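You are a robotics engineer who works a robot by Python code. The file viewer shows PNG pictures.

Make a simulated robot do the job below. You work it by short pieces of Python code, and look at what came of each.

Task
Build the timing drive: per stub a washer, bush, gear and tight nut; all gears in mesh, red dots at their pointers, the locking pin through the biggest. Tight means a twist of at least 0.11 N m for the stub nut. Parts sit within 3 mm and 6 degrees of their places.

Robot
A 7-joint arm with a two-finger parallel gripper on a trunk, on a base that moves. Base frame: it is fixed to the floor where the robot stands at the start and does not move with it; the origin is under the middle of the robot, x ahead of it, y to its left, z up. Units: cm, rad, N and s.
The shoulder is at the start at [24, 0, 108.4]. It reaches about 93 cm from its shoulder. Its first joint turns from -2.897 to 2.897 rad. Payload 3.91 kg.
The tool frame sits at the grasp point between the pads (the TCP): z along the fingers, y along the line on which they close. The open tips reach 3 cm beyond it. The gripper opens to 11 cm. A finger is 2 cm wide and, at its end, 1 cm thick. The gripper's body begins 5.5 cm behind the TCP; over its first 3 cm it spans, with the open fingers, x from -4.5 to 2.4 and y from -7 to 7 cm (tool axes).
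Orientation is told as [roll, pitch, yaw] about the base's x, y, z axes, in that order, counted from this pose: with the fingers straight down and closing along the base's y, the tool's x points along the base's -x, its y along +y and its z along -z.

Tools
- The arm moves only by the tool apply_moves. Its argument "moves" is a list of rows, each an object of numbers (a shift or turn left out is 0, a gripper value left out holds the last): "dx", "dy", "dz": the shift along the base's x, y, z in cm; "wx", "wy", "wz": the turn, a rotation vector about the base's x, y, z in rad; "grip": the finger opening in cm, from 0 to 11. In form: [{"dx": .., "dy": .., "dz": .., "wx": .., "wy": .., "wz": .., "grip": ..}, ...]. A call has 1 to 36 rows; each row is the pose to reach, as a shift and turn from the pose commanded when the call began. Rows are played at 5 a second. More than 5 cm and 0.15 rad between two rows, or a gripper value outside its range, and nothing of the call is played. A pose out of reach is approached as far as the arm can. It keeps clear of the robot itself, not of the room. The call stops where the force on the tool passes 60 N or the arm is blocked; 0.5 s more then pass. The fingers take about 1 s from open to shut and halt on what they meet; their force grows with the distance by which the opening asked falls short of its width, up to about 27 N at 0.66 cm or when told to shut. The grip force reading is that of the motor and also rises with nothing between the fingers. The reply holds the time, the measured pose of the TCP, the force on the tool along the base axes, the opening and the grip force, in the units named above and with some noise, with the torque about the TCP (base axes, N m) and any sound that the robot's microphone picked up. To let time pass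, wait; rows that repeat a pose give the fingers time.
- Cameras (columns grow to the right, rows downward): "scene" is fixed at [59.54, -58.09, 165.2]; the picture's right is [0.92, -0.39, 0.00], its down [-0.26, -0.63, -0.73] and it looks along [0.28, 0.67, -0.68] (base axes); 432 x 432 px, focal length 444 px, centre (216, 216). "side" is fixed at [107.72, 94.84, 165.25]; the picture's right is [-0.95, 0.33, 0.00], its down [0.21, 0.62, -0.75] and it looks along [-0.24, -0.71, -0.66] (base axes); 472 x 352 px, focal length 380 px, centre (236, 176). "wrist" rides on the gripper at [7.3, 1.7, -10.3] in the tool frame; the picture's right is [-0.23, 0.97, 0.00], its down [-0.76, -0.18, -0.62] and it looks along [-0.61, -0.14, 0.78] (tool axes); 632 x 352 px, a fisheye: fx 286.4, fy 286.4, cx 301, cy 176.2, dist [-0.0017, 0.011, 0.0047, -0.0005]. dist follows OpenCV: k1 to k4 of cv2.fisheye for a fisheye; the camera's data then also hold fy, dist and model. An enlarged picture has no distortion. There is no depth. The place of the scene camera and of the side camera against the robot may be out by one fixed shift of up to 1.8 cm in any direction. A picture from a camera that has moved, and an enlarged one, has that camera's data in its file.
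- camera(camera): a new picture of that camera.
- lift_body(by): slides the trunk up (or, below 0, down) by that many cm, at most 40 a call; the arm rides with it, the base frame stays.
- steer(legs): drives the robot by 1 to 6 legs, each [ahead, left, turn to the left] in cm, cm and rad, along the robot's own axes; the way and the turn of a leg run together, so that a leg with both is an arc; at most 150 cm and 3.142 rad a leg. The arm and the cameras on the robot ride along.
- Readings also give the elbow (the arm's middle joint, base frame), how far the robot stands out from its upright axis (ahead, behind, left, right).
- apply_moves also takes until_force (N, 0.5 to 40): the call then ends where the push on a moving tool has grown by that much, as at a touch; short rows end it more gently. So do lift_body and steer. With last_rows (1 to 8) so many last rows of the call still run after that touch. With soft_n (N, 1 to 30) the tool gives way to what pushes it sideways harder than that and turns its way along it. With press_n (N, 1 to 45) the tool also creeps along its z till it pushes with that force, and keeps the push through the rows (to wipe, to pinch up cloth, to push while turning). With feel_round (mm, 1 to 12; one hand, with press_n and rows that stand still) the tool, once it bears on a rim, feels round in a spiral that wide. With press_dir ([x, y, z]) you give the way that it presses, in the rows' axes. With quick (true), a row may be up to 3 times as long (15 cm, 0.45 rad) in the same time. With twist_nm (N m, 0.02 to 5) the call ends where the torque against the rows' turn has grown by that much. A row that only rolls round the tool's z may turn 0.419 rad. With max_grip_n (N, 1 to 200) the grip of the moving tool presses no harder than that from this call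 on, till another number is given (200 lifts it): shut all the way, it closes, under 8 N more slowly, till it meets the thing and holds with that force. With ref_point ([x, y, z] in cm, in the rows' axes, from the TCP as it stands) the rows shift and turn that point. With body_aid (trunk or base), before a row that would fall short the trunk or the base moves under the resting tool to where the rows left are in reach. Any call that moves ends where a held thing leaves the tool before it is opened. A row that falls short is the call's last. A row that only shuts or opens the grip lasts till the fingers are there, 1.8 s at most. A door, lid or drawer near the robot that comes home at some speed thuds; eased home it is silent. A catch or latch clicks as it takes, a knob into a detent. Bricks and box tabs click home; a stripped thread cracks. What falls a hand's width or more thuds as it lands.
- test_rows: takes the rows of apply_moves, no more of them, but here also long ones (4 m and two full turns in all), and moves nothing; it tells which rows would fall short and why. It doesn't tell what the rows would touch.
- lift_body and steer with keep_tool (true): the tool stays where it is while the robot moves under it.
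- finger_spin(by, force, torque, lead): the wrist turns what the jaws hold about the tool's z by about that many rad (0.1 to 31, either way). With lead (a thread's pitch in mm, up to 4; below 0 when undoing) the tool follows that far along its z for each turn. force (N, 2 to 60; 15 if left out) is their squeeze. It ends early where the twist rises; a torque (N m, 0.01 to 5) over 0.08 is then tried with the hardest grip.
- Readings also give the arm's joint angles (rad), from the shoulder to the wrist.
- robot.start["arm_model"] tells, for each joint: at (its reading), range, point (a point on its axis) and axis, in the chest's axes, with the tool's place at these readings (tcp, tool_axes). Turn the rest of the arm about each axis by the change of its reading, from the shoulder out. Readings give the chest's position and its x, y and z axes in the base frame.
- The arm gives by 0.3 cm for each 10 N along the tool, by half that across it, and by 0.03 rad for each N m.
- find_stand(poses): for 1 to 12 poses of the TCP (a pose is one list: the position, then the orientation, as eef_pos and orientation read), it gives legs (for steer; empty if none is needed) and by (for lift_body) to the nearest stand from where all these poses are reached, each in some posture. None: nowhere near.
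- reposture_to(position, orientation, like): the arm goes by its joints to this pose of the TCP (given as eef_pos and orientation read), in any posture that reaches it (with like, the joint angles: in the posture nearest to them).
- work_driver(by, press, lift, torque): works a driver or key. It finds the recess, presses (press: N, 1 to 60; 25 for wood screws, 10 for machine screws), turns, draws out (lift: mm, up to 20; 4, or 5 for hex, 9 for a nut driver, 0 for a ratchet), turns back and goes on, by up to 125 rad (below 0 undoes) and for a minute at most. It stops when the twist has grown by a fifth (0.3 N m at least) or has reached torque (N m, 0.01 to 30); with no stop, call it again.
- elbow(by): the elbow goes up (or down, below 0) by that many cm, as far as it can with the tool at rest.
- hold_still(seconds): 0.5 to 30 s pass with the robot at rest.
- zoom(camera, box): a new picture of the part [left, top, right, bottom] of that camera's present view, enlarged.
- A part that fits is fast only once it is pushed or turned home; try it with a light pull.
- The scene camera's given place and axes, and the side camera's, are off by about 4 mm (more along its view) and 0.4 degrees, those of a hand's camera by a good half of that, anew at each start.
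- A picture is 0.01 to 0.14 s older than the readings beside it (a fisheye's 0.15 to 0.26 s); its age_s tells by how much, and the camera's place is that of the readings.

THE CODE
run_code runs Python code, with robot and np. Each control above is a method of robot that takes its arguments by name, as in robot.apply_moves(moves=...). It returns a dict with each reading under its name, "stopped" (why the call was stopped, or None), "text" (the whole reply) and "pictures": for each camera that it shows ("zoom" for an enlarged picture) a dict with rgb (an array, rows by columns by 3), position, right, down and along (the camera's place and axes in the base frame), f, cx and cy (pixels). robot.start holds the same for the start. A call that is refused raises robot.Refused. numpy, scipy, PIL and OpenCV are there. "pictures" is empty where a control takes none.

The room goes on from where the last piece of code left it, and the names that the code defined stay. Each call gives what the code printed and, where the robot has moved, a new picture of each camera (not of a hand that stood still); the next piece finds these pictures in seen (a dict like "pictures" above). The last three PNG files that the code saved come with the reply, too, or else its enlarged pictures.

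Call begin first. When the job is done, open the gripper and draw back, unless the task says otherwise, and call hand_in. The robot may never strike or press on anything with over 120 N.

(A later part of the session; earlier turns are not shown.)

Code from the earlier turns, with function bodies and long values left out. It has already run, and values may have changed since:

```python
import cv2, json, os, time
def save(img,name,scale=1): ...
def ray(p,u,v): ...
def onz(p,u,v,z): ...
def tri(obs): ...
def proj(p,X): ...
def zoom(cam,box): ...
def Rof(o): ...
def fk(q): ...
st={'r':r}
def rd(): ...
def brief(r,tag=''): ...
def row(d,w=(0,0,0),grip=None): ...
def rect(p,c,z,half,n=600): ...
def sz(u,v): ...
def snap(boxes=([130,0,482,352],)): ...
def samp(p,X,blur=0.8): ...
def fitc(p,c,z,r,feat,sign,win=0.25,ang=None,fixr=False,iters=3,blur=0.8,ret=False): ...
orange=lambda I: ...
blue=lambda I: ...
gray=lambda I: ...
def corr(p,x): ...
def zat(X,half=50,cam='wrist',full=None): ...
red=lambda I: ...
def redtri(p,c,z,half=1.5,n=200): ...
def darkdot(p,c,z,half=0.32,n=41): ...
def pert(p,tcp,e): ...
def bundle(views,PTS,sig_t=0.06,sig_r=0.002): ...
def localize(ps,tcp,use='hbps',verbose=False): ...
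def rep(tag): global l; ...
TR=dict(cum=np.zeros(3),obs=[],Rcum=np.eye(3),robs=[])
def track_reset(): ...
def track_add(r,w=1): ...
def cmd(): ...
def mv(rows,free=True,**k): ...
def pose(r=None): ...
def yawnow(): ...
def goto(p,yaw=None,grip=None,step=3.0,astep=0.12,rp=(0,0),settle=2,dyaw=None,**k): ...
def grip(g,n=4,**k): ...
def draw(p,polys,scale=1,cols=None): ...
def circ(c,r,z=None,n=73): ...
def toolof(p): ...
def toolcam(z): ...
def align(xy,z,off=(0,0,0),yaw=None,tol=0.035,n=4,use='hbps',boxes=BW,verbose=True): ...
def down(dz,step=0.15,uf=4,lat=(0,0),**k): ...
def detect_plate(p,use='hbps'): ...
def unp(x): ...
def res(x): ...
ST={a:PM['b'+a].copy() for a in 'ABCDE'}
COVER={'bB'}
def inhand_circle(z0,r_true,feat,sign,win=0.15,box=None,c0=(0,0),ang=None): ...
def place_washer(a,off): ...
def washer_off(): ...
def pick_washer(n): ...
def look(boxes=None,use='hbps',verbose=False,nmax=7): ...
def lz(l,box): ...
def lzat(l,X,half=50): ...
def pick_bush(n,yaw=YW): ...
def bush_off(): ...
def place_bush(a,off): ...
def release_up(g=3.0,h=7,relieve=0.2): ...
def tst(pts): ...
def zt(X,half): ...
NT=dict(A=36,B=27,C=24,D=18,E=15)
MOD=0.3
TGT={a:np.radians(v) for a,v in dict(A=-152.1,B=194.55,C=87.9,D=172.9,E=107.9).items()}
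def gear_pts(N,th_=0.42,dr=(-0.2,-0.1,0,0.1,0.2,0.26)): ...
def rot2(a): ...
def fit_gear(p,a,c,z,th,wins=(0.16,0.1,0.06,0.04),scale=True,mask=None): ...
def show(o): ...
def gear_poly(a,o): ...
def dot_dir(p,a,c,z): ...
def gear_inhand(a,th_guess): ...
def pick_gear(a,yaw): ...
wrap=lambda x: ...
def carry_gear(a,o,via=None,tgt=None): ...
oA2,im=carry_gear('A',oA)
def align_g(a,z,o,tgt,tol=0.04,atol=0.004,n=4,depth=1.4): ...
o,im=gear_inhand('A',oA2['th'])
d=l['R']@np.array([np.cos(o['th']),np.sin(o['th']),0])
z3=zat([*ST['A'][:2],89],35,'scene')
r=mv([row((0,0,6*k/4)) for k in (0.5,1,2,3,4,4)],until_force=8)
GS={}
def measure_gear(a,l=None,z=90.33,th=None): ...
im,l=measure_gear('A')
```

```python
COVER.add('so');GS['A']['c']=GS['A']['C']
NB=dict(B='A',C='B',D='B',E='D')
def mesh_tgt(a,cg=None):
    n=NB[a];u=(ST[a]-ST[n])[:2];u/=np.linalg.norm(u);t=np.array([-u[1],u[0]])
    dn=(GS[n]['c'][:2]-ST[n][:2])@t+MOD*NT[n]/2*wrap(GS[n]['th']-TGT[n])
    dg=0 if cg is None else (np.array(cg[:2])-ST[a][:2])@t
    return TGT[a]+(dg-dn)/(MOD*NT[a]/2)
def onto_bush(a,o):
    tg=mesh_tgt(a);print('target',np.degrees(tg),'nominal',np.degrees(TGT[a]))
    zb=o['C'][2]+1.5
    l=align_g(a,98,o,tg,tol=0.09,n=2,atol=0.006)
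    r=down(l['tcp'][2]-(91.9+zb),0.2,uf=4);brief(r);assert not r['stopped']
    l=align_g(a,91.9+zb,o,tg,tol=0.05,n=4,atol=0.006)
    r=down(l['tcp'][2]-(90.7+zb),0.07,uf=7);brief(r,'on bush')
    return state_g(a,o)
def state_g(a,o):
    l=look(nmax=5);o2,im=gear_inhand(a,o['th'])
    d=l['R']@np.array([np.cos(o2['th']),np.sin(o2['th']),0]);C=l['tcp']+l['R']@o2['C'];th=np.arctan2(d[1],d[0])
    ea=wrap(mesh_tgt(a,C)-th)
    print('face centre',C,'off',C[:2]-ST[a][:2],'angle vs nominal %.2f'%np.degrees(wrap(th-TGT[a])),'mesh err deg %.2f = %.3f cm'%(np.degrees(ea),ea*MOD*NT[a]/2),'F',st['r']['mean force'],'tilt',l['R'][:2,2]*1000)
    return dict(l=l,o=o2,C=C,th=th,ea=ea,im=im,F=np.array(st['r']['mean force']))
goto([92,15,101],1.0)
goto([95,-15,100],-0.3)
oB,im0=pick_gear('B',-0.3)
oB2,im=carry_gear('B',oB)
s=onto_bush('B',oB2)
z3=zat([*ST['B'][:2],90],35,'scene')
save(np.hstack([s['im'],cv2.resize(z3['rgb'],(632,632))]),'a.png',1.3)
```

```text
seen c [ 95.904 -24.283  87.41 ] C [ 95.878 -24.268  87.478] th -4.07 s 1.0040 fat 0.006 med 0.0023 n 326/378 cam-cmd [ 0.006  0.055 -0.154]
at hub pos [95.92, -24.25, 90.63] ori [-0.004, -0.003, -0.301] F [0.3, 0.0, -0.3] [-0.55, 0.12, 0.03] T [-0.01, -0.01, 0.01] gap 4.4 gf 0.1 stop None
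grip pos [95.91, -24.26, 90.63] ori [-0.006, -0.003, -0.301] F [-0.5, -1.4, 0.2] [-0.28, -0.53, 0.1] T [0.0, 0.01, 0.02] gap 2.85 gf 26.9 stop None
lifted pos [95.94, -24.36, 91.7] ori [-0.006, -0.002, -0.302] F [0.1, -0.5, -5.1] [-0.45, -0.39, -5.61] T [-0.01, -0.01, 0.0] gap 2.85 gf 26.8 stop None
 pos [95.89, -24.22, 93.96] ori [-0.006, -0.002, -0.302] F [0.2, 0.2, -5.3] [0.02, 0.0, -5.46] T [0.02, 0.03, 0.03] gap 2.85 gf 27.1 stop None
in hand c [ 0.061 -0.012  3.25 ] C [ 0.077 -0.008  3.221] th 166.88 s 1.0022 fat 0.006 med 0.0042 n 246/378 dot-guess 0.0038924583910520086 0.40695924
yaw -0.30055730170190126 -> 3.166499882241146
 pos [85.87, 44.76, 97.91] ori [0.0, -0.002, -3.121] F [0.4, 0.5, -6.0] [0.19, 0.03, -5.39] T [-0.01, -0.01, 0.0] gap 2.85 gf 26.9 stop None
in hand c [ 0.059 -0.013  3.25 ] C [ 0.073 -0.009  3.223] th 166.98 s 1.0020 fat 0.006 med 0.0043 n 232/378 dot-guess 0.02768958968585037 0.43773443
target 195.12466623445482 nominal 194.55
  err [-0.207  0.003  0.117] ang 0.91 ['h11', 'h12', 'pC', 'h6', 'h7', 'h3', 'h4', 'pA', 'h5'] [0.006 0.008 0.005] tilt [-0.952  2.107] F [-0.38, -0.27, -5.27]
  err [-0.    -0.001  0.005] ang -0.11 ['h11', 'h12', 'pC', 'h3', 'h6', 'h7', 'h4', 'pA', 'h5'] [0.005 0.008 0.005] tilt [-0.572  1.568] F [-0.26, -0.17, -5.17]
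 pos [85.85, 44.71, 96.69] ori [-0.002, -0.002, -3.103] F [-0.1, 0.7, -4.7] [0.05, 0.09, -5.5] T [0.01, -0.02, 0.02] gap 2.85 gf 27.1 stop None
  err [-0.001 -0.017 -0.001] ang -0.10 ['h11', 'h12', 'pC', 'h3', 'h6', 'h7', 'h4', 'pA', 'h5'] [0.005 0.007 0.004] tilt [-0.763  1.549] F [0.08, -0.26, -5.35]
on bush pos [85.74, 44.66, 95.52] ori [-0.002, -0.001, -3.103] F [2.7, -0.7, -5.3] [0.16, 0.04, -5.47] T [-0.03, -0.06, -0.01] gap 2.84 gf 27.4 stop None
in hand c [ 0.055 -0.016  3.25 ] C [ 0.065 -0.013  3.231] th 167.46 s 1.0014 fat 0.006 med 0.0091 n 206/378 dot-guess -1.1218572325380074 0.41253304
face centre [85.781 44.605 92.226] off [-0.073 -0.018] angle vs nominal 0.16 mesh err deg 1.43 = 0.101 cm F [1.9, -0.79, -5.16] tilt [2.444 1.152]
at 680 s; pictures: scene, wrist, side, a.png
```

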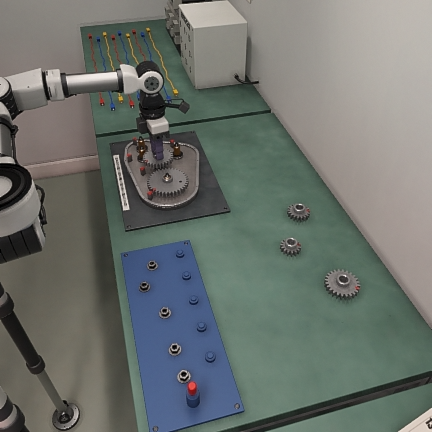

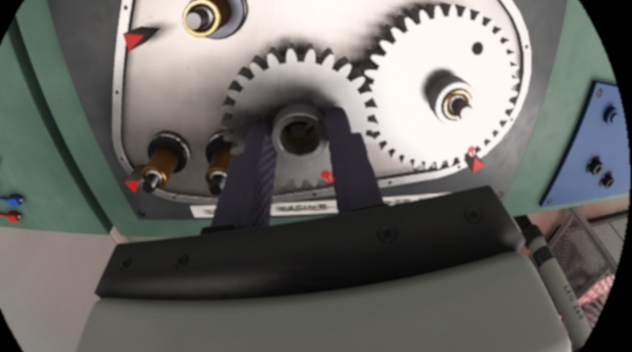

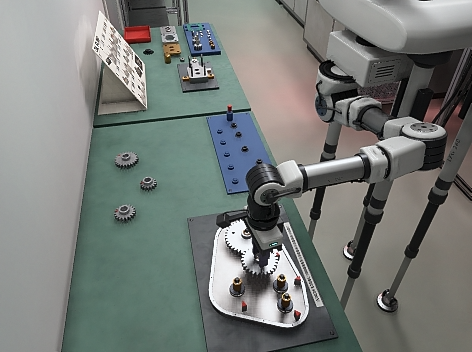

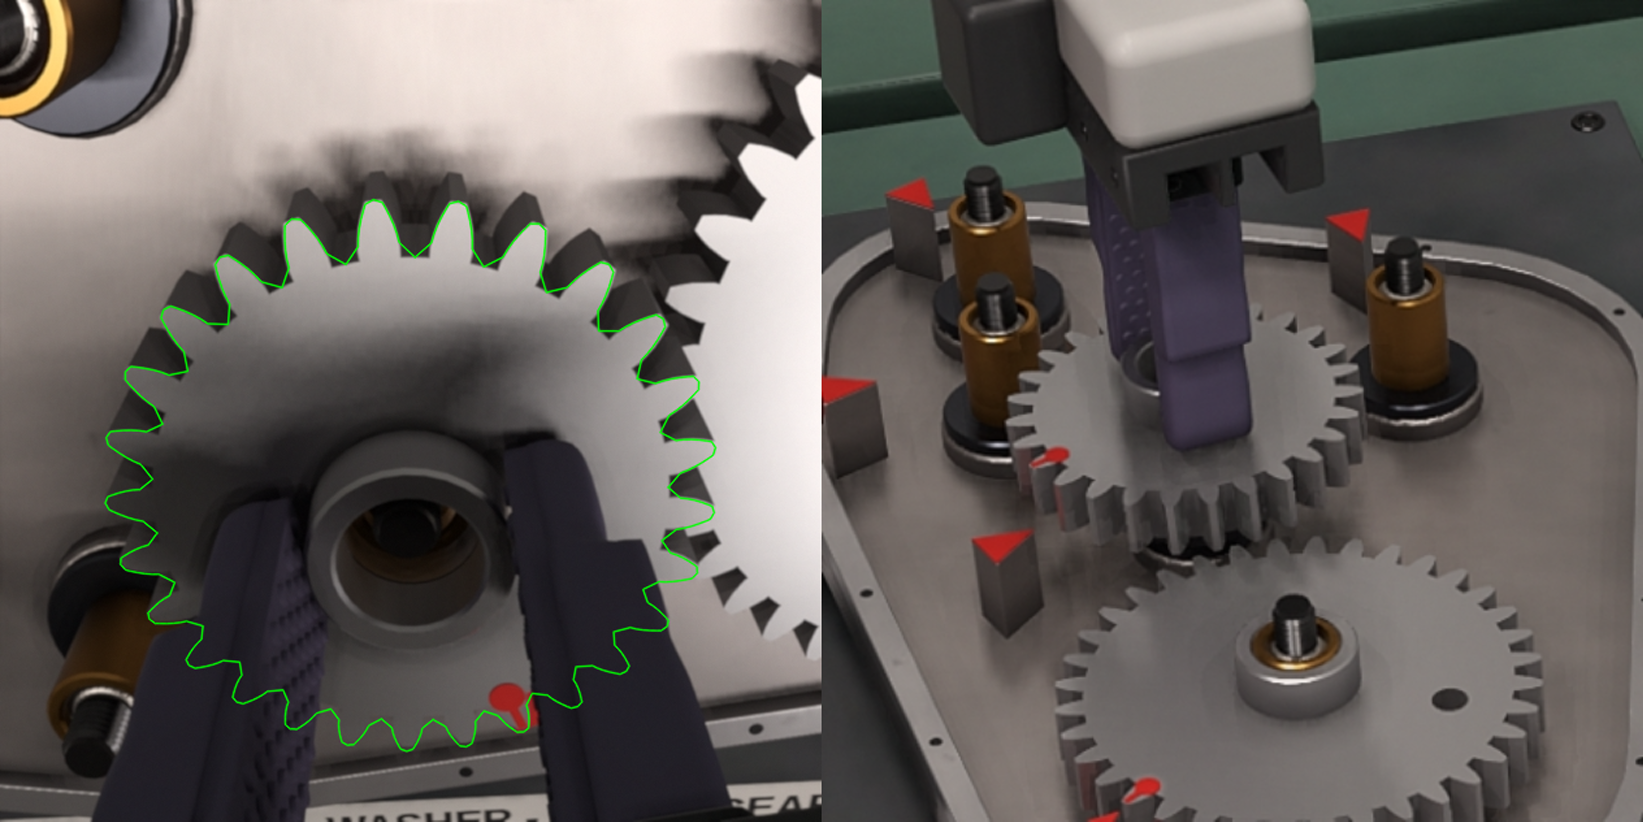

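```python
def fine(a,s,n=2,tol=0.025):
    for k in range(n):
        rp=MOD*NT[a]/2
        if abs(s['ea']*rp)<tol: break
        off=s['C'][:2]-ST[a][:2];d=-0.7*off if np.linalg.norm(off)>0.04 else off*0
        ea=wrap(mesh_tgt(a,s['C'][:2]+0.6*d)-s['th'])
        mv([row((d[0],d[1],0),(0,0,ea))]*3,free=False)
        s=state_g(a,s['o'])
    return s
s=fine('B',s)
r=down(s['C'][2]-91.5,0.06,uf=5);brief(r,'into mesh')
s=state_g('B',s['o'])
z3=zat([*ST['B'][:2],90],35,'scene')
save(np.hstack([s['im'],cv2.resize(z3['rgb'],(632,632))]),'a.png',1.3)
```

```text
in hand c [ 0.053 -0.018  3.25 ] C [ 0.069 -0.014  3.22 ] th 167.51 s 1.0022 fat 0.006 med 0.0088 n 206/378 dot-guess -1.3668780993426535 0.4321526
face centre [85.788 44.644 92.15 ] off [-0.066  0.021] angle vs nominal 1.14 mesh err deg 0.38 = 0.027 cm F [-0.49, -0.37, -5.03] tilt [0.846 1.227]
in hand c [ 0.057 -0.019  3.25 ] C [ 0.068 -0.016  3.231] th 167.53 s 1.0014 fat 0.006 med 0.0100 n 208/378 dot-guess -1.3485684609389146 0.4353858
face centre [85.906 44.62  92.145] off [ 0.053 -0.003] angle vs nominal 1.11 mesh err deg -1.28 = -0.091 cm F [-0.09, -0.41, -4.91] tilt [0.567 0.721]
into mesh pos [85.9, 44.74, 94.91] ori [0.001, -0.003, -3.086] F [-0.3, 0.0, -4.1] [-1.12, 0.48, -3.93] T [-0.02, 0.04, -0.03] gap 2.84 gf 27.2 stop None
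in hand c [ 0.052 -0.017  3.25 ] C [ 0.063 -0.014  3.231] th 167.64 s 1.0014 fat 0.007 med 0.0094 n 205/378 dot-guess -1.5843162316386992 0.43457055
face centre [85.88  44.626 91.602] off [0.026 0.003] angle vs nominal 0.95 mesh err deg -0.74 = -0.053 cm F [-0.6, 0.45, -4.68] tilt [-0.277  1.534]
at 685 s; pictures: scene, wrist, side, a.png
```

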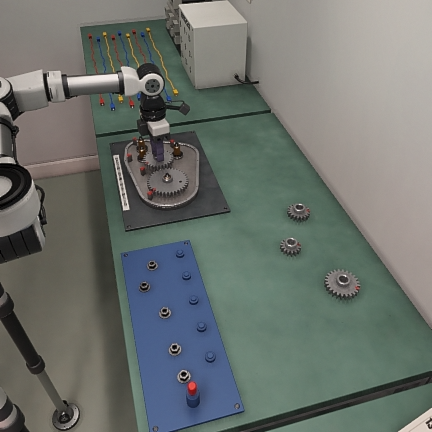

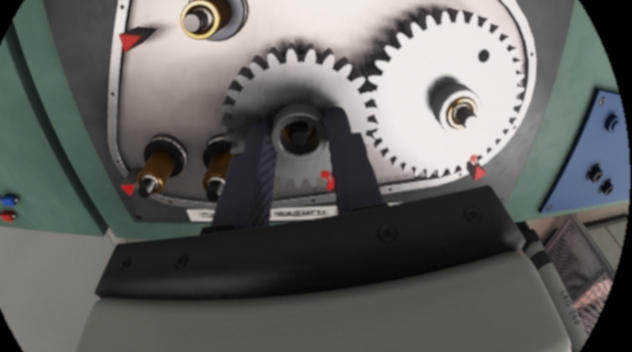

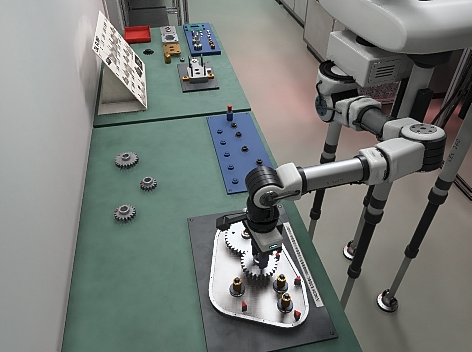

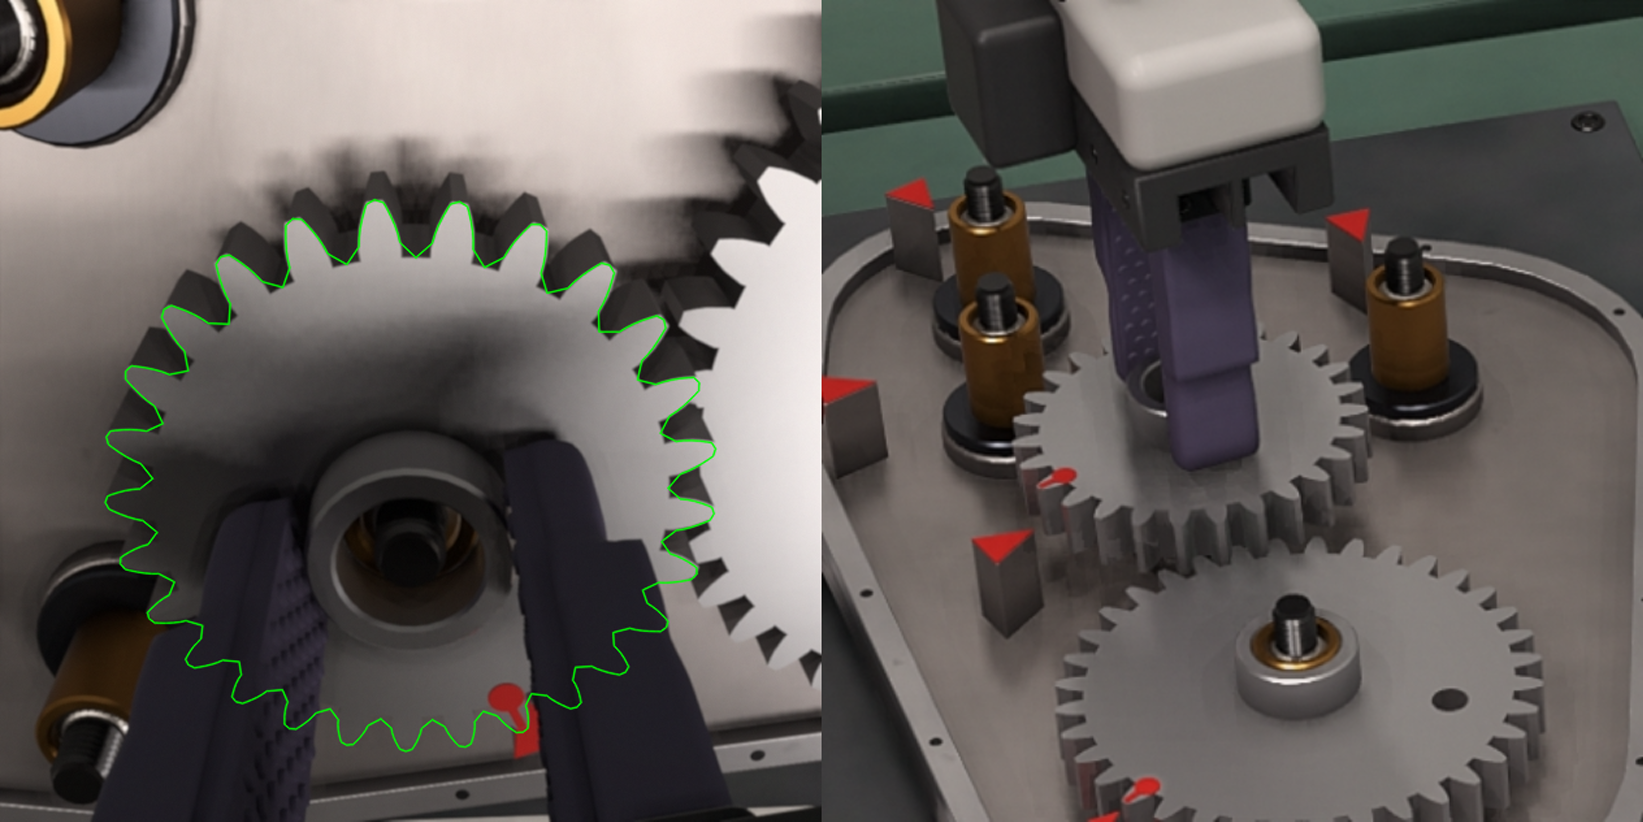

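```python
def seat_release(a,s,W):
    ea=wrap(TGT[a]-s['th'])*0.7
    dz=s['C'][2]-90.15;n=int(np.ceil(dz/0.08))
    r=mv([row((0,0,-dz*(i+1)/n),(0,0,ea*min(1,(i+1)/4))) for i in range(n)]+[row((0,0,-dz),(0,0,ea))]*2,free=False,until_force=W+5);brief(r,'seat')
    s=state_g(a,s['o'])
    assert s['C'][2]<90.5,'not seated'
    grip(3.8,6)
    r=mv([row((0,0,6*k/4)) for k in (0.5,1,2,3,4,4)],until_force=8);brief(r,'up');assert not r['stopped']
    goto([*ST[a][:2],101],grip=11)
    return s
def measure_gear(a,l=None,z=90.39,th=None):
    l=l or look()
    rp=MOD*NT[a]/2;D=np.linalg.norm(np.r_[ST[a][:2],z]-l['full']['position'])
    p=lzat(l,np.r_[ST[a][:2],z],int(min(150,(rp+1.2)/D*300)))
    th0=TGT[a] if th is None else th
    cand=[fit_gear(p,a,ST[a],z,th0+d/rp,wins=(0.14,0.1,0.06,0.04)) for d in (0,-0.15,0.15)]
    o=max(cand,key=lambda o:o['n'])
    print(a,show(o),'| off centre',o['c'][:2]-ST[a][:2],'angle err %.2f deg'%np.degrees(wrap(o['th']-TGT[a])))
    GS[a]=o
    return draw(p,[gear_poly(a,o)]),l
s=seat_release('B',s,5.4)
goto([85.8,42,102],3.0)
im,l=measure_gear('B');im2,l=measure_gear('A',l)
save(np.hstack([im,im2]),'a.png',1.3)
```

```text
seat pos [85.71, 44.69, 93.7] ori [0.001, -0.002, -3.096] F [0.5, 0.2, 0.8] [0.41, -0.03, -0.39] T [0.04, 0.02, 0.01] gap 2.84 gf 26.9 stop None
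in hand c [ 0.054 -0.01   3.25 ] C [ 0.063 -0.008  3.235] th 167.95 s 1.0011 fat 0.007 med 0.0040 n 237/378 dot-guess 0.372658412233019 0.42669162
face centre [85.887 44.616 90.372] off [ 0.033 -0.007] angle vs nominal 0.15 mesh err deg -0.05 = -0.003 cm F [0.71, -0.19, 0.54] tilt [0.675 0.873]
up pos [85.57, 44.61, 99.41] ori [0.001, -0.002, -3.096] F [0.0, 0.0, 0.5]  T [-0.04, 0.02, -0.01] gap 3.83 gf 0.0 stop None
B c [85.895 44.608 90.39 ] C [85.905 44.6   90.421] th 194.71 s 1.0014 fat 0.004 med 0.0042 n 357/378 | off centre [ 0.041 -0.015] angle err 0.16 deg
A c [85.545 35.212 90.39 ] C [85.555 35.217 90.418] th -152.58 s 1.0013 fat 0.004 med 0.0042 n 413/504 | off centre [0.044 0.077] angle err -0.48 deg
at 698 s; pictures: scene, wrist, side, a.png
```

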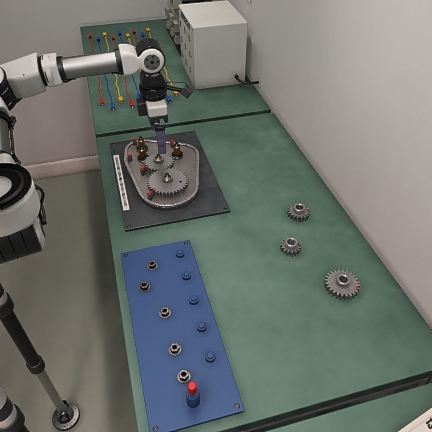

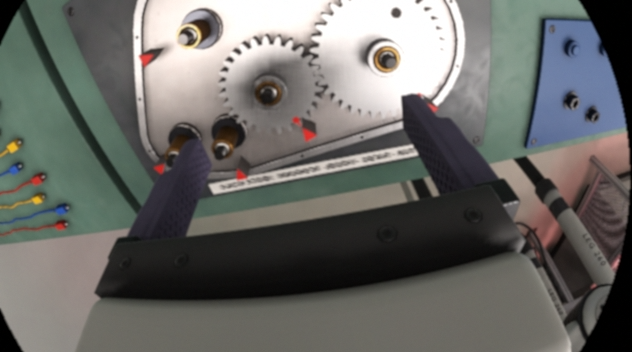

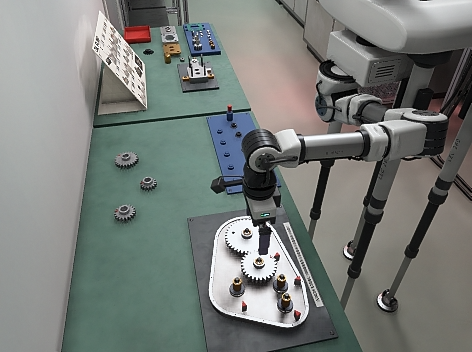

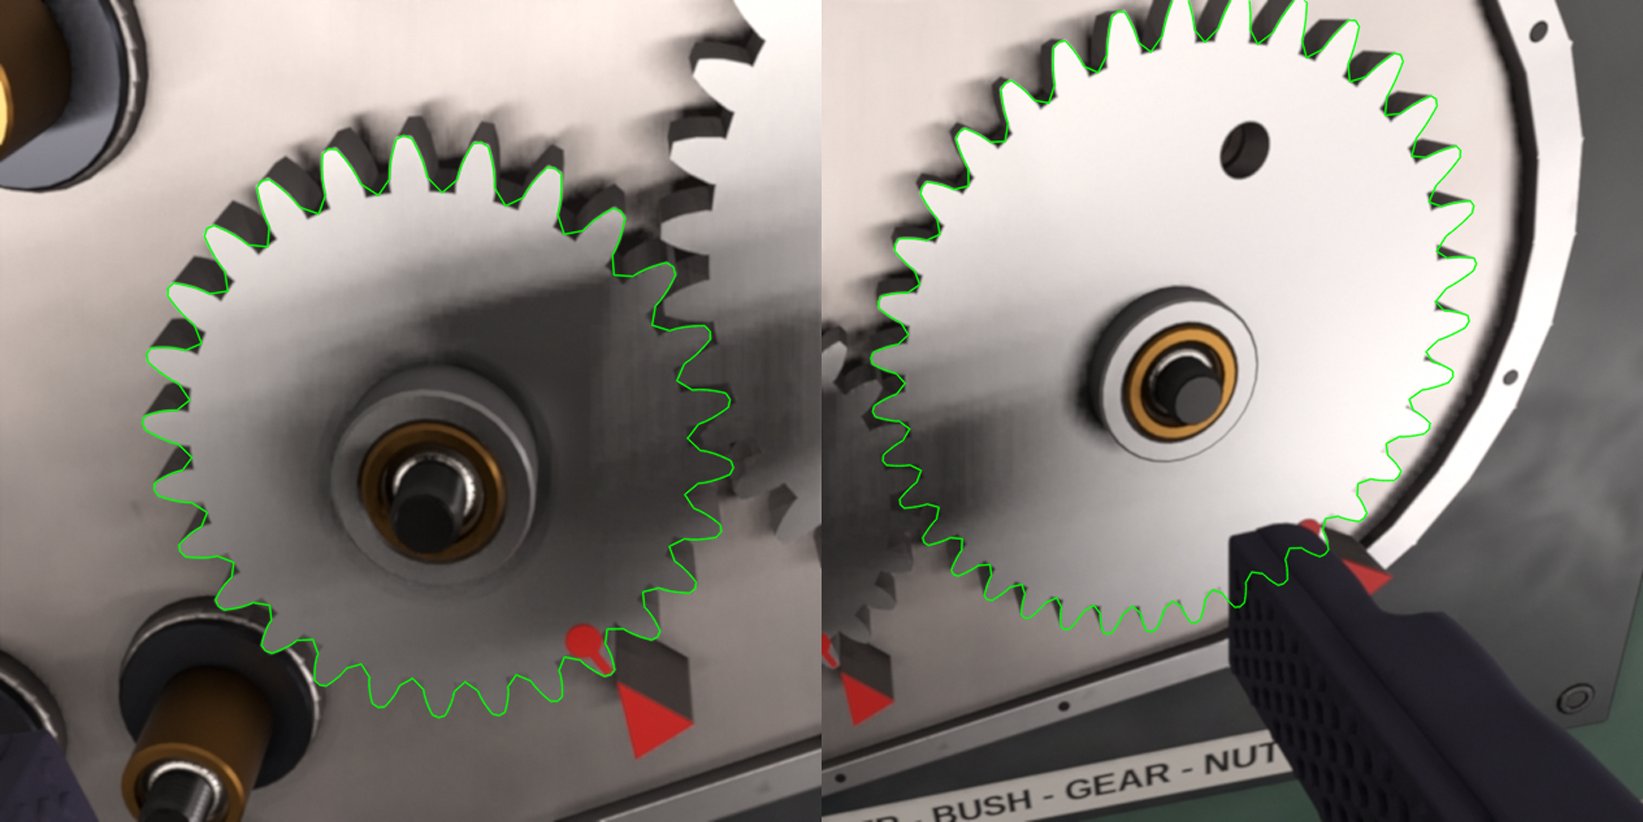

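```python
goto([95,20,101],1.3)
goto([108,-5,100],0.0)
oC,im0=pick_gear('C',0.0)
oC2,im=carry_gear('C',oC)
s=onto_bush('C',oC2)
z3=zat([*ST['C'][:2],90],35,'scene')
save(np.hstack([s['im'],cv2.resize(z3['rgb'],(632,632))]),'a.png',1.3)
```

```text
seen c [111.052 -11.248  87.41 ] C [111.077 -11.254  87.349] th -50.31 s 0.9965 fat 0.006 med 0.0022 n 306/336 cam-cmd [ 0.045 -0.026 -0.129]
at hub pos [111.19, -11.17, 90.62] ori [-0.003, 0.007, -0.002] F [0.5, 0.3, -0.1] [0.04, -0.13, 0.19] T [-0.01, -0.01, -0.01] gap 4.36 gf 0.1 stop None
grip pos [111.2, -11.18, 90.61] ori [-0.001, 0.007, -0.002] F [-0.2, -0.5, 0.2] [0.03, -0.25, 0.01] T [0.08, -0.04, 0.05] gap 2.88 gf 26.6 stop None
lifted pos [111.13, -11.29, 91.52] ori [-0.001, 0.007, -0.002] F [-0.6, 0.0, -3.3] [-0.05, 0.11, -4.6] T [-0.04, 0.02, 0.0] gap 2.88 gf 26.8 stop None
 pos [111.17, -11.16, 93.92] ori [-0.001, 0.007, -0.002] F [0.2, -0.4, -5.1] [-0.22, 0.17, -3.87] T [0.03, 0.02, 0.01] gap 2.88 gf 26.5 stop None
in hand c [-0.    -0.013  3.25 ] C [ 0.016 -0.009  3.22 ] th -129.66 s 1.0022 fat 0.005 med 0.0038 n 199/336 dot-guess None 0
yaw -0.00024930195386299304 -> 2.412675902204088
 pos [92.7, 48.2, 98.03] ori [0.001, 0.0, 2.413] F [-1.1, -0.6, -4.5] [0.06, 0.42, -3.58] T [-0.02, 0.02, 0.0] gap 2.88 gf 26.6 stop None
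in hand c [ 0.001 -0.012  3.25 ] C [ 0.03  -0.005  3.197] th -129.67 s 1.0039 fat 0.004 med 0.0039 n 188/336 dot-guess None 0
target 88.24422104054378 nominal 87.9
  err [-0.184  0.041  0.037] ang 0.38 ['h10', 'h2', 'pB', 'h3', 'h4', 'h5', 'pA'] [0.008 0.008 0.011] tilt [-0.069 -3.069] F [0.53, -0.2, -4.37]
  err [0.058 0.045 0.007] ang -0.09 ['h10', 'h2', 'pB', 'h3', 'h4', 'h5', 'pA'] [0.008 0.011 0.013] tilt [ 1.156 -2.156] F [0.27, -0.4, -4.15]
 pos [92.52, 48.15, 96.57] ori [0.005, 0.0, 2.42] F [1.0, -0.4, -4.5] [0.39, 0.04, -4.41] T [0.0, 0.01, -0.01] gap 2.88 gf 26.5 stop None
  err [0.103 0.006 0.126] ang -0.15 ['pB', 'pA'] [0.037 0.022 0.033] tilt [-0.783 -3.838] F [0.25, 0.21, -4.16]
  err [-0.068 -0.045 -0.054] ang -0.11 ['h10', 'h2', 'pB', 'h3', 'h4', 'h5', 'h6', 'h7', 'h8', 'pA'] [0.005 0.005 0.01 ] tilt [-0.59  -3.761] F [0.26, -0.11, -4.13]
  err [ 0.017 -0.009 -0.032] ang -0.11 ['h10', 'h2', 'pB', 'h3', 'h4', 'h5', 'h6', 'h7', 'h8', 'pA'] [0.006 0.004 0.008] tilt [-0.93 -4.25] F [-0.23, -0.08, -4.36]
on bush pos [92.53, 48.34, 95.39] ori [0.006, 0.0, 2.42] F [0.7, -0.7, -4.2] [-0.25, -0.02, -4.08] T [0.05, 0.02, 0.0] gap 2.88 gf 27.1 stop None
in hand c [ 0.001 -0.013  3.25 ] C [ 0.028 -0.006  3.201] th -129.65 s 1.0036 fat 0.004 med 0.0039 n 185/336 dot-guess None 0
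face centre [92.726 48.259 92.225] off [0.072 0.033] angle vs nominal 0.47 mesh err deg -0.21 = -0.013 cm F [-0.07, 0.11, -4.39] tilt [-1.496 -2.608]
at 738 s; pictures: scene, wrist, side, a.png
```

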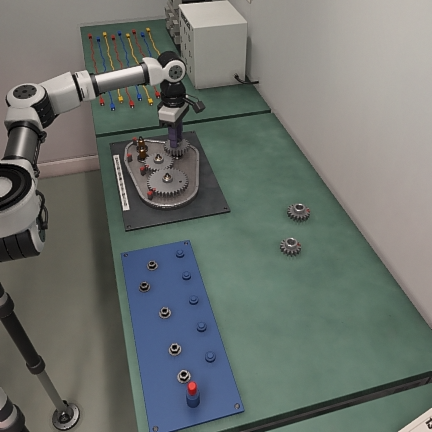

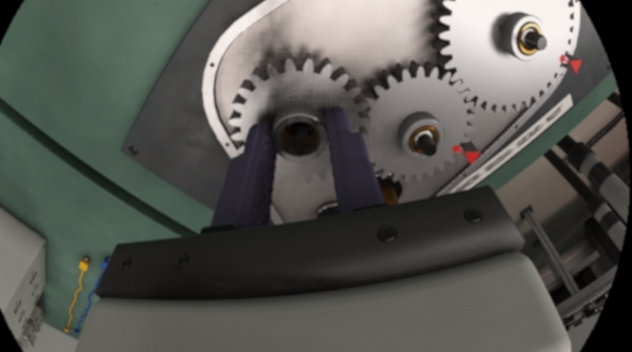

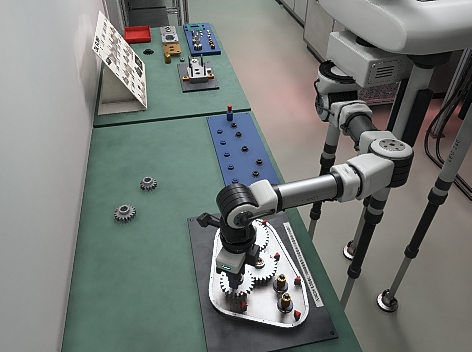

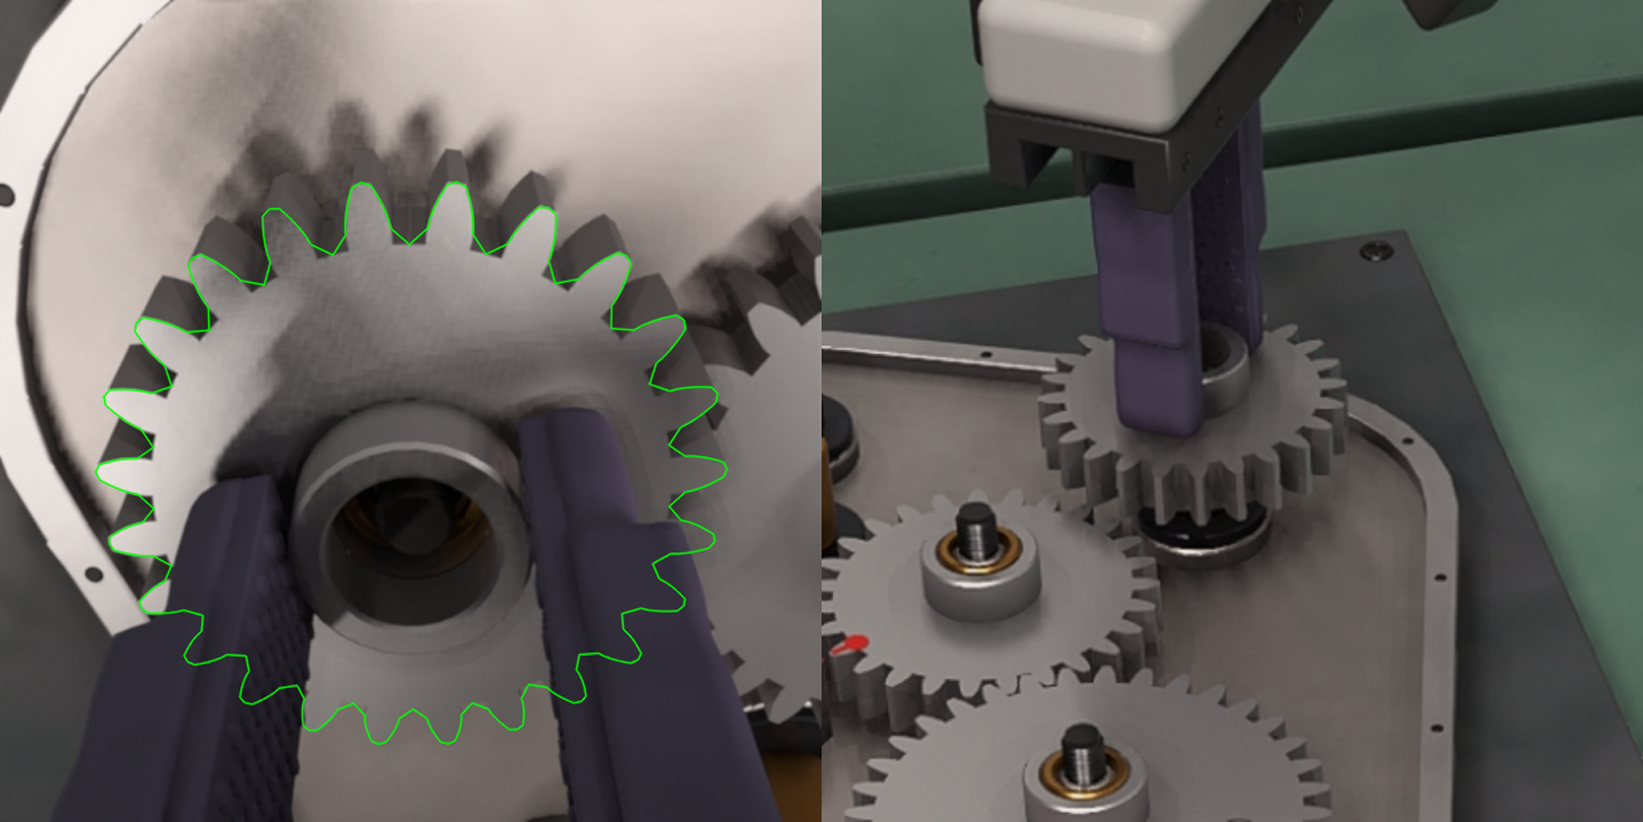

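```python
r=down(s['C'][2]-91.5,0.06,uf=5);brief(r,'into mesh')
s=state_g('C',s['o'])
assert s['C'][2]<91.72
s=seat_release('C',s,4.2)
goto([88,48,102],2.2)
im,l=measure_gear('C');im2,l=measure_gear('B',l)
save(np.hstack([im,im2]),'a.png',1.3)
```

```text
into mesh pos [92.54, 48.3, 94.66] ori [0.005, 0.002, 2.42] F [0.8, -0.1, -4.9] [0.39, 0.17, -3.93] T [-0.04, -0.04, -0.02] gap 2.88 gf 27.3 stop None
in hand c [ 0.002 -0.013  3.25 ] C [ 0.017 -0.009  3.222] th -129.64 s 1.0021 fat 0.006 med 0.0040 n 181/336 dot-guess None 0
face centre [92.623 48.251 91.422] off [-0.031  0.025] angle vs nominal 0.41 mesh err deg 0.52 = 0.033 cm F [0.47, -0.21, -4.01] tilt [ 0.498 -4.05 ]
seat pos [92.47, 48.19, 93.64] ori [0.0, 0.003, 2.418] F [0.2, -1.6, -1.4] [0.26, -0.75, -1.05] T [-0.04, -0.12, 0.0] gap 2.88 gf 27.4 stop None
in hand c [ 0.002 -0.013  3.25 ] C [ 0.016 -0.01   3.224] th -129.63 s 1.0019 fat 0.006 med 0.0039 n 185/336 dot-guess None 0
face centre [92.635 48.17  90.366] off [-0.019 -0.057] angle vs nominal 0.34 mesh err deg -0.65 = -0.041 cm F [1.01, -1.02, 0.17] tilt [ 3.41  -1.282]
up pos [92.5, 48.23, 99.41] ori [0.0, 0.003, 2.42] F [0.1, -0.1, -0.8]  T [0.01, 0.01, 0.03] gap 3.76 gf 0.0 stop None
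C c [92.61  48.184 90.39 ] C [92.607 48.17  90.431] th 88.40 s 1.0019 fat 0.005 med 0.0038 n 333/336 | off centre [-0.045 -0.043] angle err 0.50 deg
B c [85.886 44.605 90.39 ] C [85.892 44.601 90.415] th 194.62 s 1.0011 fat 0.003 med 0.0042 n 360/378 | off centre [ 0.032 -0.018] angle err 0.07 deg
at 754 s; pictures: scene, wrist, side, a.png
```

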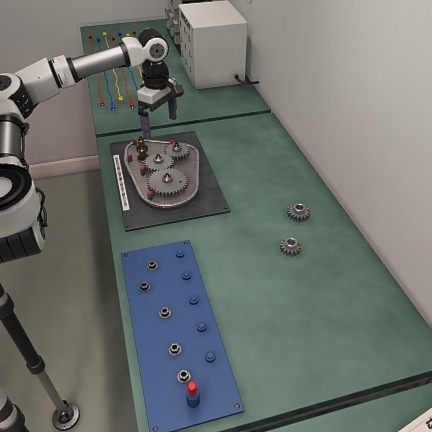

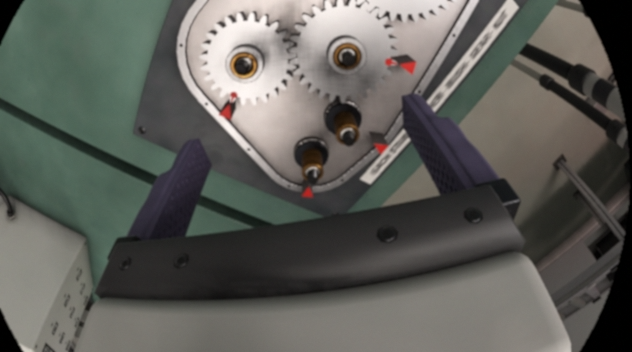

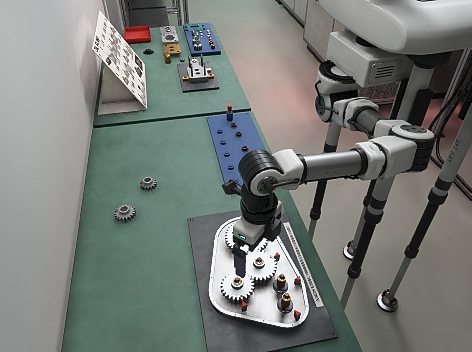

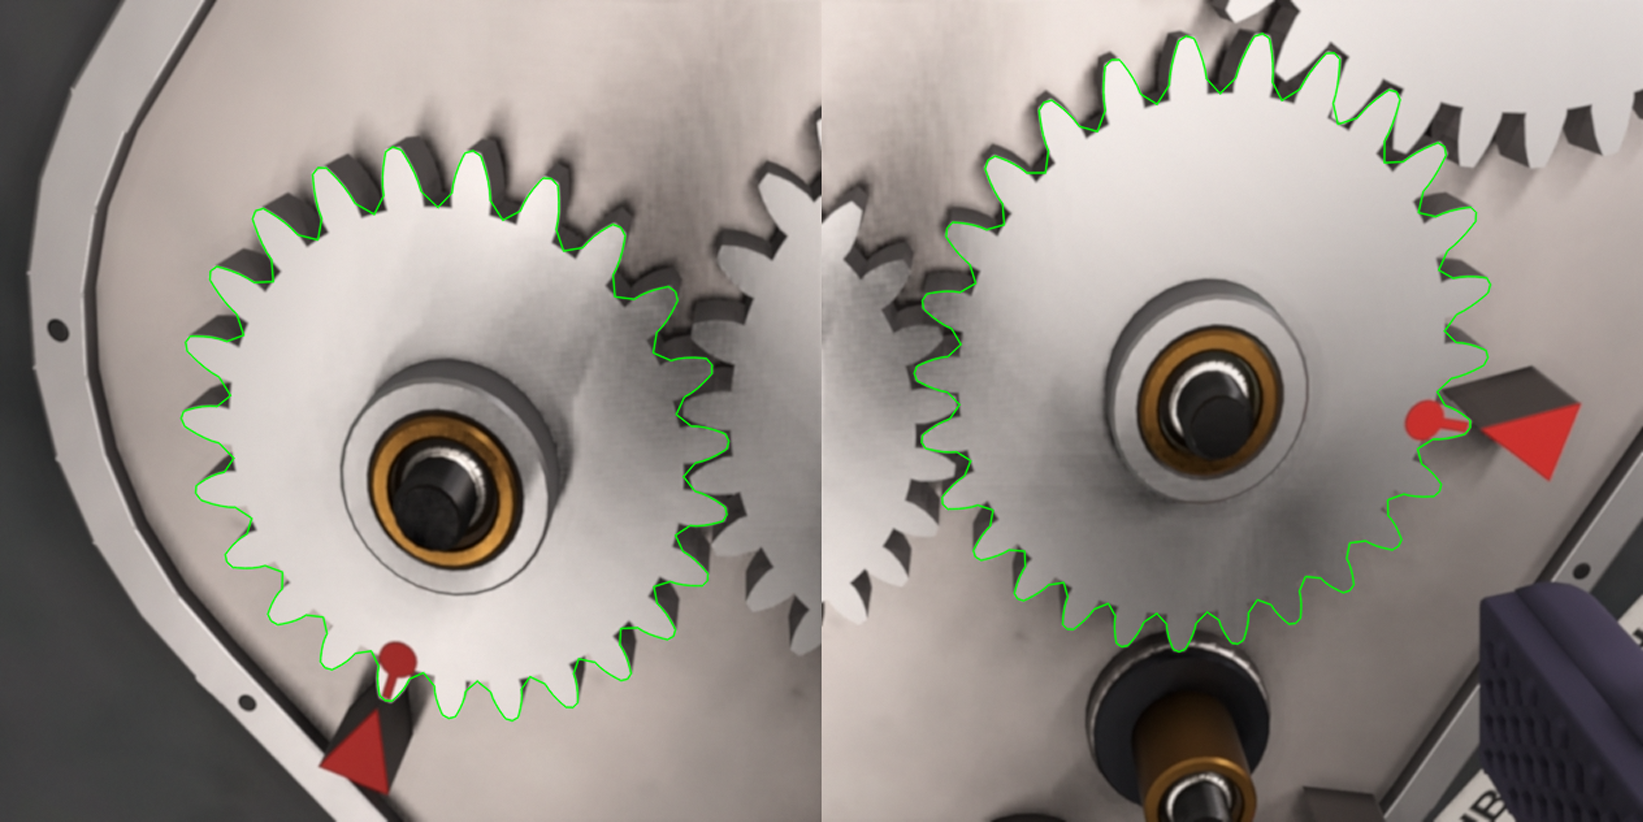

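```python
goto([100,28,101],1.3)
goto([112,15,100],0.0)
oD,im0=pick_gear('D',0.0)
oD2,im=carry_gear('D',oD,via=np.array([100,30.]))
s=onto_bush('D',oD2)
z3=zat([*ST['D'][:2],90],30,'side')
save(np.hstack([s['im'],cv2.resize(z3['rgb'],(632,632))]),'a.png',1.3)
```

```text
seen c [114.444  13.374  87.41 ] C [114.484  13.365  87.313] th -25.23 s 0.9945 fat 0.007 med 0.0020 n 245/252 cam-cmd [ 0.093 -0.068 -0.02 ]
at hub pos [114.56, 13.32, 90.67] ori [0.005, 0.0, 0.005] F [1.4, 0.4, 0.3] [0.15, -0.36, -0.52] T [-0.02, 0.02, 0.01] gap 4.4 gf 0.0 stop None
grip pos [114.56, 13.34, 90.66] ori [0.004, 0.001, -0.003] F [0.3, 1.5, -0.6] [0.1, 0.75, 0.06] T [0.02, 0.01, 0.03] gap 2.86 gf 27.1 stop None
lifted pos [114.4, 13.38, 91.7] ori [0.004, 0.001, -0.003] F [-0.8, 0.4, -1.7] [0.37, 0.38, -2.26] T [0.0, 0.0, 0.02] gap 2.86 gf 27.2 stop None
 pos [114.44, 13.36, 94.01] ori [0.004, 0.001, -0.003] F [0.1, -0.3, -1.8] [0.09, -0.18, -2.68] T [-0.02, 0.03, 0.0] gap 2.86 gf 26.7 stop None
in hand c [ 0.109 -0.014  3.25 ] C [ 0.1   -0.017  3.267] th -154.83 s 0.9987 fat 0.006 med 0.0021 n 108/252 dot-guess 1.1512532391215027 0.3845694
yaw 7.189431326386701e-05 -> 3.4570439489056204
 pos [82.7, 50.64, 97.99] ori [-0.002, -0.001, -2.828] F [0.4, -0.5, -2.5] [-0.11, 0.18, -2.1] T [0.03, -0.01, 0.02] gap 2.86 gf 26.7 stop None
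in hand c [ 0.111 -0.015  3.25 ] C [ 0.1   -0.018  3.27 ] th -154.80 s 0.9985 fat 0.006 med 0.0024 n 106/252 dot-guess 1.2755644990422486 0.3997988
target 173.21739382096376 nominal 172.9
  err [-0.256 -0.035 -0.001] ang 0.46 ['pE', 'h13', 'h0', 'pB', 'h3', 'h4', 'pA'] [0.007 0.01  0.008] tilt [-2.177  2.318] F [-0.04, -0.12, -2.19]
  err [ 0.05  -0.017 -0.021] ang -0.03 ['pE', 'h13', 'h0', 'pB', 'h3', 'h4', 'pA'] [0.007 0.01  0.008] tilt [-2.313  2.811] F [0.3, 0.22, -2.68]
 pos [82.36, 50.65, 96.62] ori [-0.003, -0.002, -2.82] F [-0.1, 0.1, -3.0] [-0.13, 0.38, -2.61] T [0.0, -0.02, 0.01] gap 2.86 gf 26.7 stop None
  err [ 0.106 -0.082 -0.008] ang -0.05 ['pE', 'h13', 'h0', 'pB', 'h3', 'h4', 'pA'] [0.006 0.01  0.008] tilt [-3.54   1.916] F [-0.26, -0.25, -2.34]
  err [ 0.04   0.037 -0.02 ] ang -0.06 ['pE', 'h13', 'h0', 'pB', 'h3', 'h4', 'pA'] [0.006 0.009 0.008] tilt [-4.635  1.672] F [-0.06, 0.33, -1.74]
  err [-0.012  0.009 -0.029] ang -0.07 ['pE', 'h13', 'h0', 'pB', 'h3', 'pA'] [0.007 0.009 0.009] tilt [-2.866  2.21 ] F [0.25, -0.21, -2.17]
on bush pos [82.73, 50.58, 95.43] ori [-0.003, -0.002, -2.82] F [0.0, 0.7, -2.6] [-0.11, 0.37, -1.72] T [0.03, 0.04, -0.01] gap 2.86 gf 27.1 stop None
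in hand c [ 0.11  -0.014  3.25 ] C [ 0.107 -0.014  3.255] th -154.82 s 0.9997 fat 0.006 med 0.0021 n 107/252 dot-guess 9.22798931546451 0.44979915
face centre [82.76  50.593 92.165] off [ 0.077 -0.018] angle vs nominal 0.36 mesh err deg -1.30 = -0.061 cm F [-0.01, -0.21, -2.34] tilt [-1.689  2.549]
at 794 s; pictures: scene, wrist, side, a.png
```

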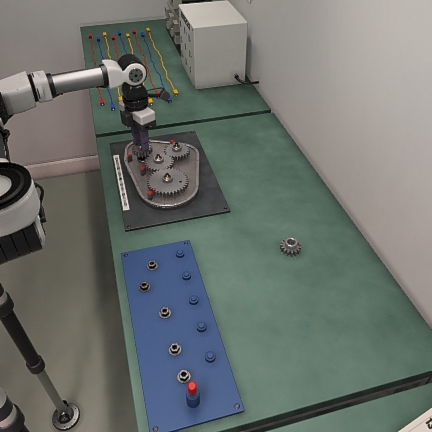

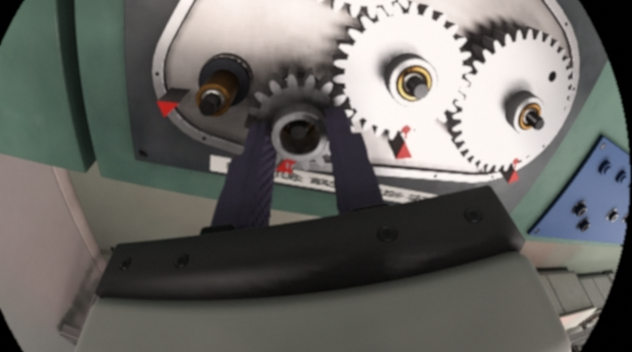

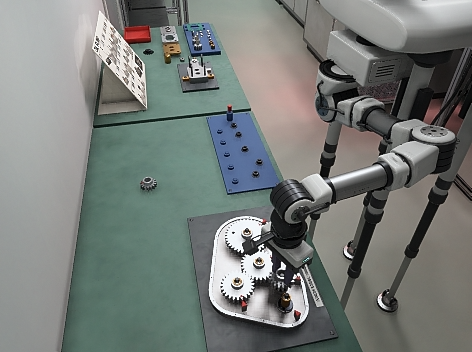

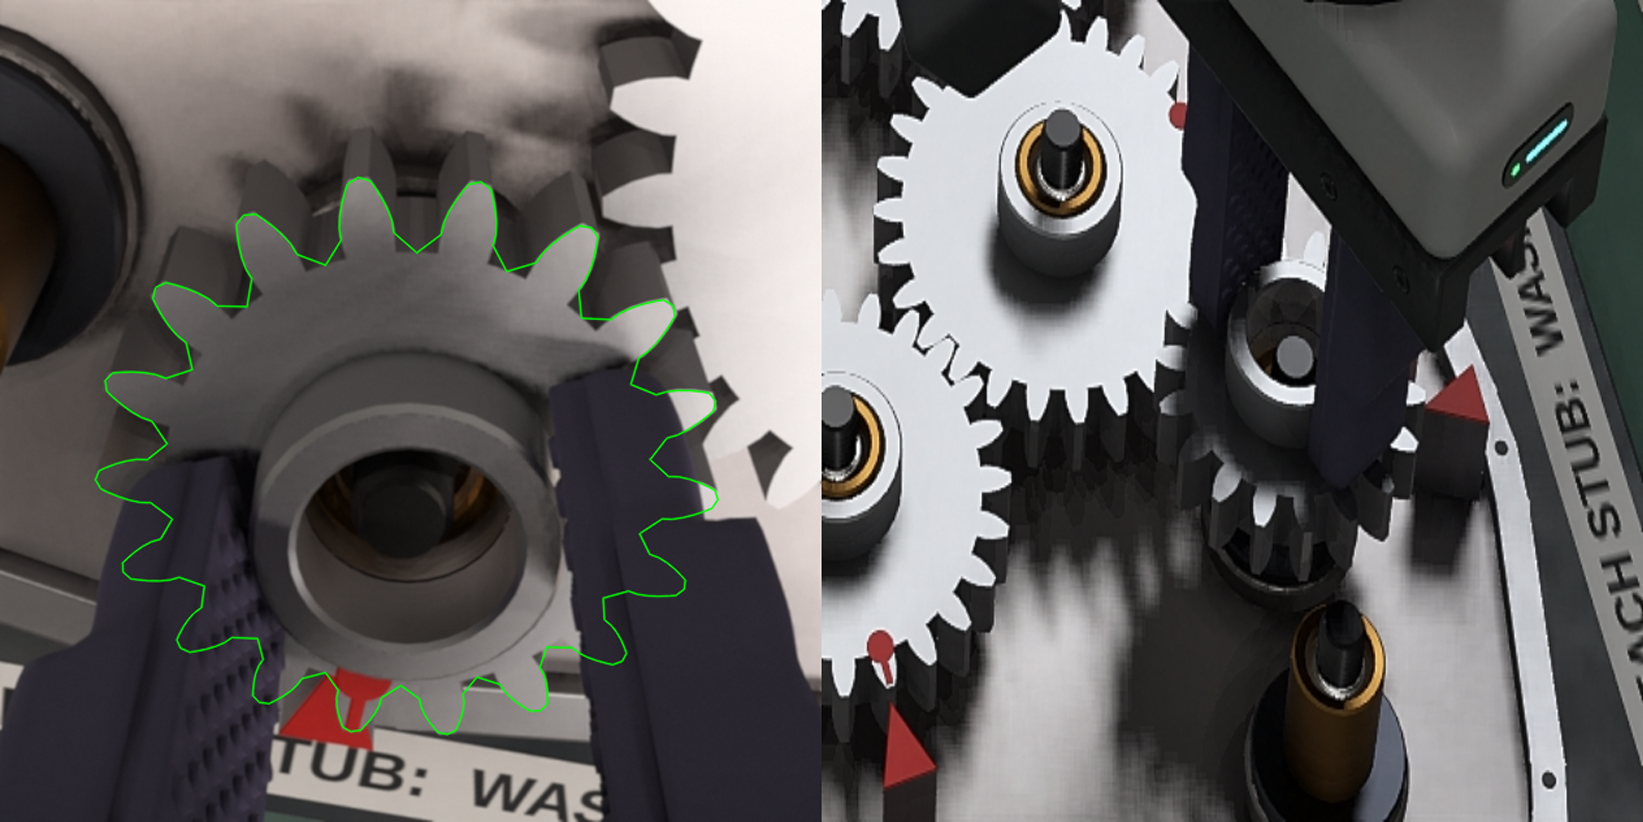

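```python
r=down(s['C'][2]-91.5,0.06,uf=5,lat=(-0.04,0));brief(r,'into mesh')
s=state_g('D',s['o'])
save(s['im'],'a.png')
assert s['C'][2]<91.72
s=seat_release('D',s,2.3)
goto([83,50,102],3.2)
im,l=measure_gear('D');im2,l=measure_gear('B',l)
save(np.hstack([im,im2]),'a.png',1.3)
```

```text
into mesh pos [82.56, 50.52, 94.75] ori [-0.004, 0.002, -2.819] F [0.7, 2.7, -1.3] [1.41, 2.15, -1.4] T [0.09, 0.02, 0.01] gap 2.86 gf 27.1 stop None
in hand c [ 0.111 -0.014  3.25 ] C [ 0.104 -0.016  3.262] th -154.81 s 0.9991 fat 0.006 med 0.0021 n 108/252 dot-guess 3.2077556788222816 0.4176898
face centre [82.683 50.58  91.468] off [ 0.    -0.031] angle vs nominal 0.36 mesh err deg 0.25 = 0.012 cm F [1.3, 2.52, -1.65] tilt [0.13  6.755]
seat pos [82.7, 50.54, 93.67] ori [-0.001, 0.0, -2.82] F [-0.6, 1.2, 2.3] [-0.4, 0.87, 2.59] T [-0.02, -0.06, 0.02] gap 2.86 gf 26.8 stop None
in hand c [ 0.111 -0.014  3.25 ] C [ 0.108 -0.014  3.255] th -154.81 s 0.9996 fat 0.006 med 0.0023 n 110/252 dot-guess 1.289514981167312 0.3891497
face centre [82.688 50.604 90.339] off [ 0.005 -0.007] angle vs nominal 0.38 mesh err deg -0.10 = -0.005 cm F [-0.29, 0.62, 2.26] tilt [-2.28   0.897]
up pos [82.51, 50.57, 99.41] ori [-0.001, -0.002, -2.82] F [0.0, 0.7, 0.3]  T [0.01, 0.01, 0.0] gap 3.75 gf 0.0 stop None
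D c [82.687 50.603 90.39 ] C [82.688 50.603 90.393] th 173.15 s 1.0001 fat 0.005 med 0.0027 n 241/252 | off centre [ 0.004 -0.008] angle err 0.25 deg
B c [85.883 44.647 90.39 ] C [85.892 44.655 90.435] th 194.63 s 1.0020 fat 0.004 med 0.0042 n 285/378 | off centre [0.029 0.024] angle err 0.08 deg
at 810 s; pictures: scene, wrist, side, a.png
```

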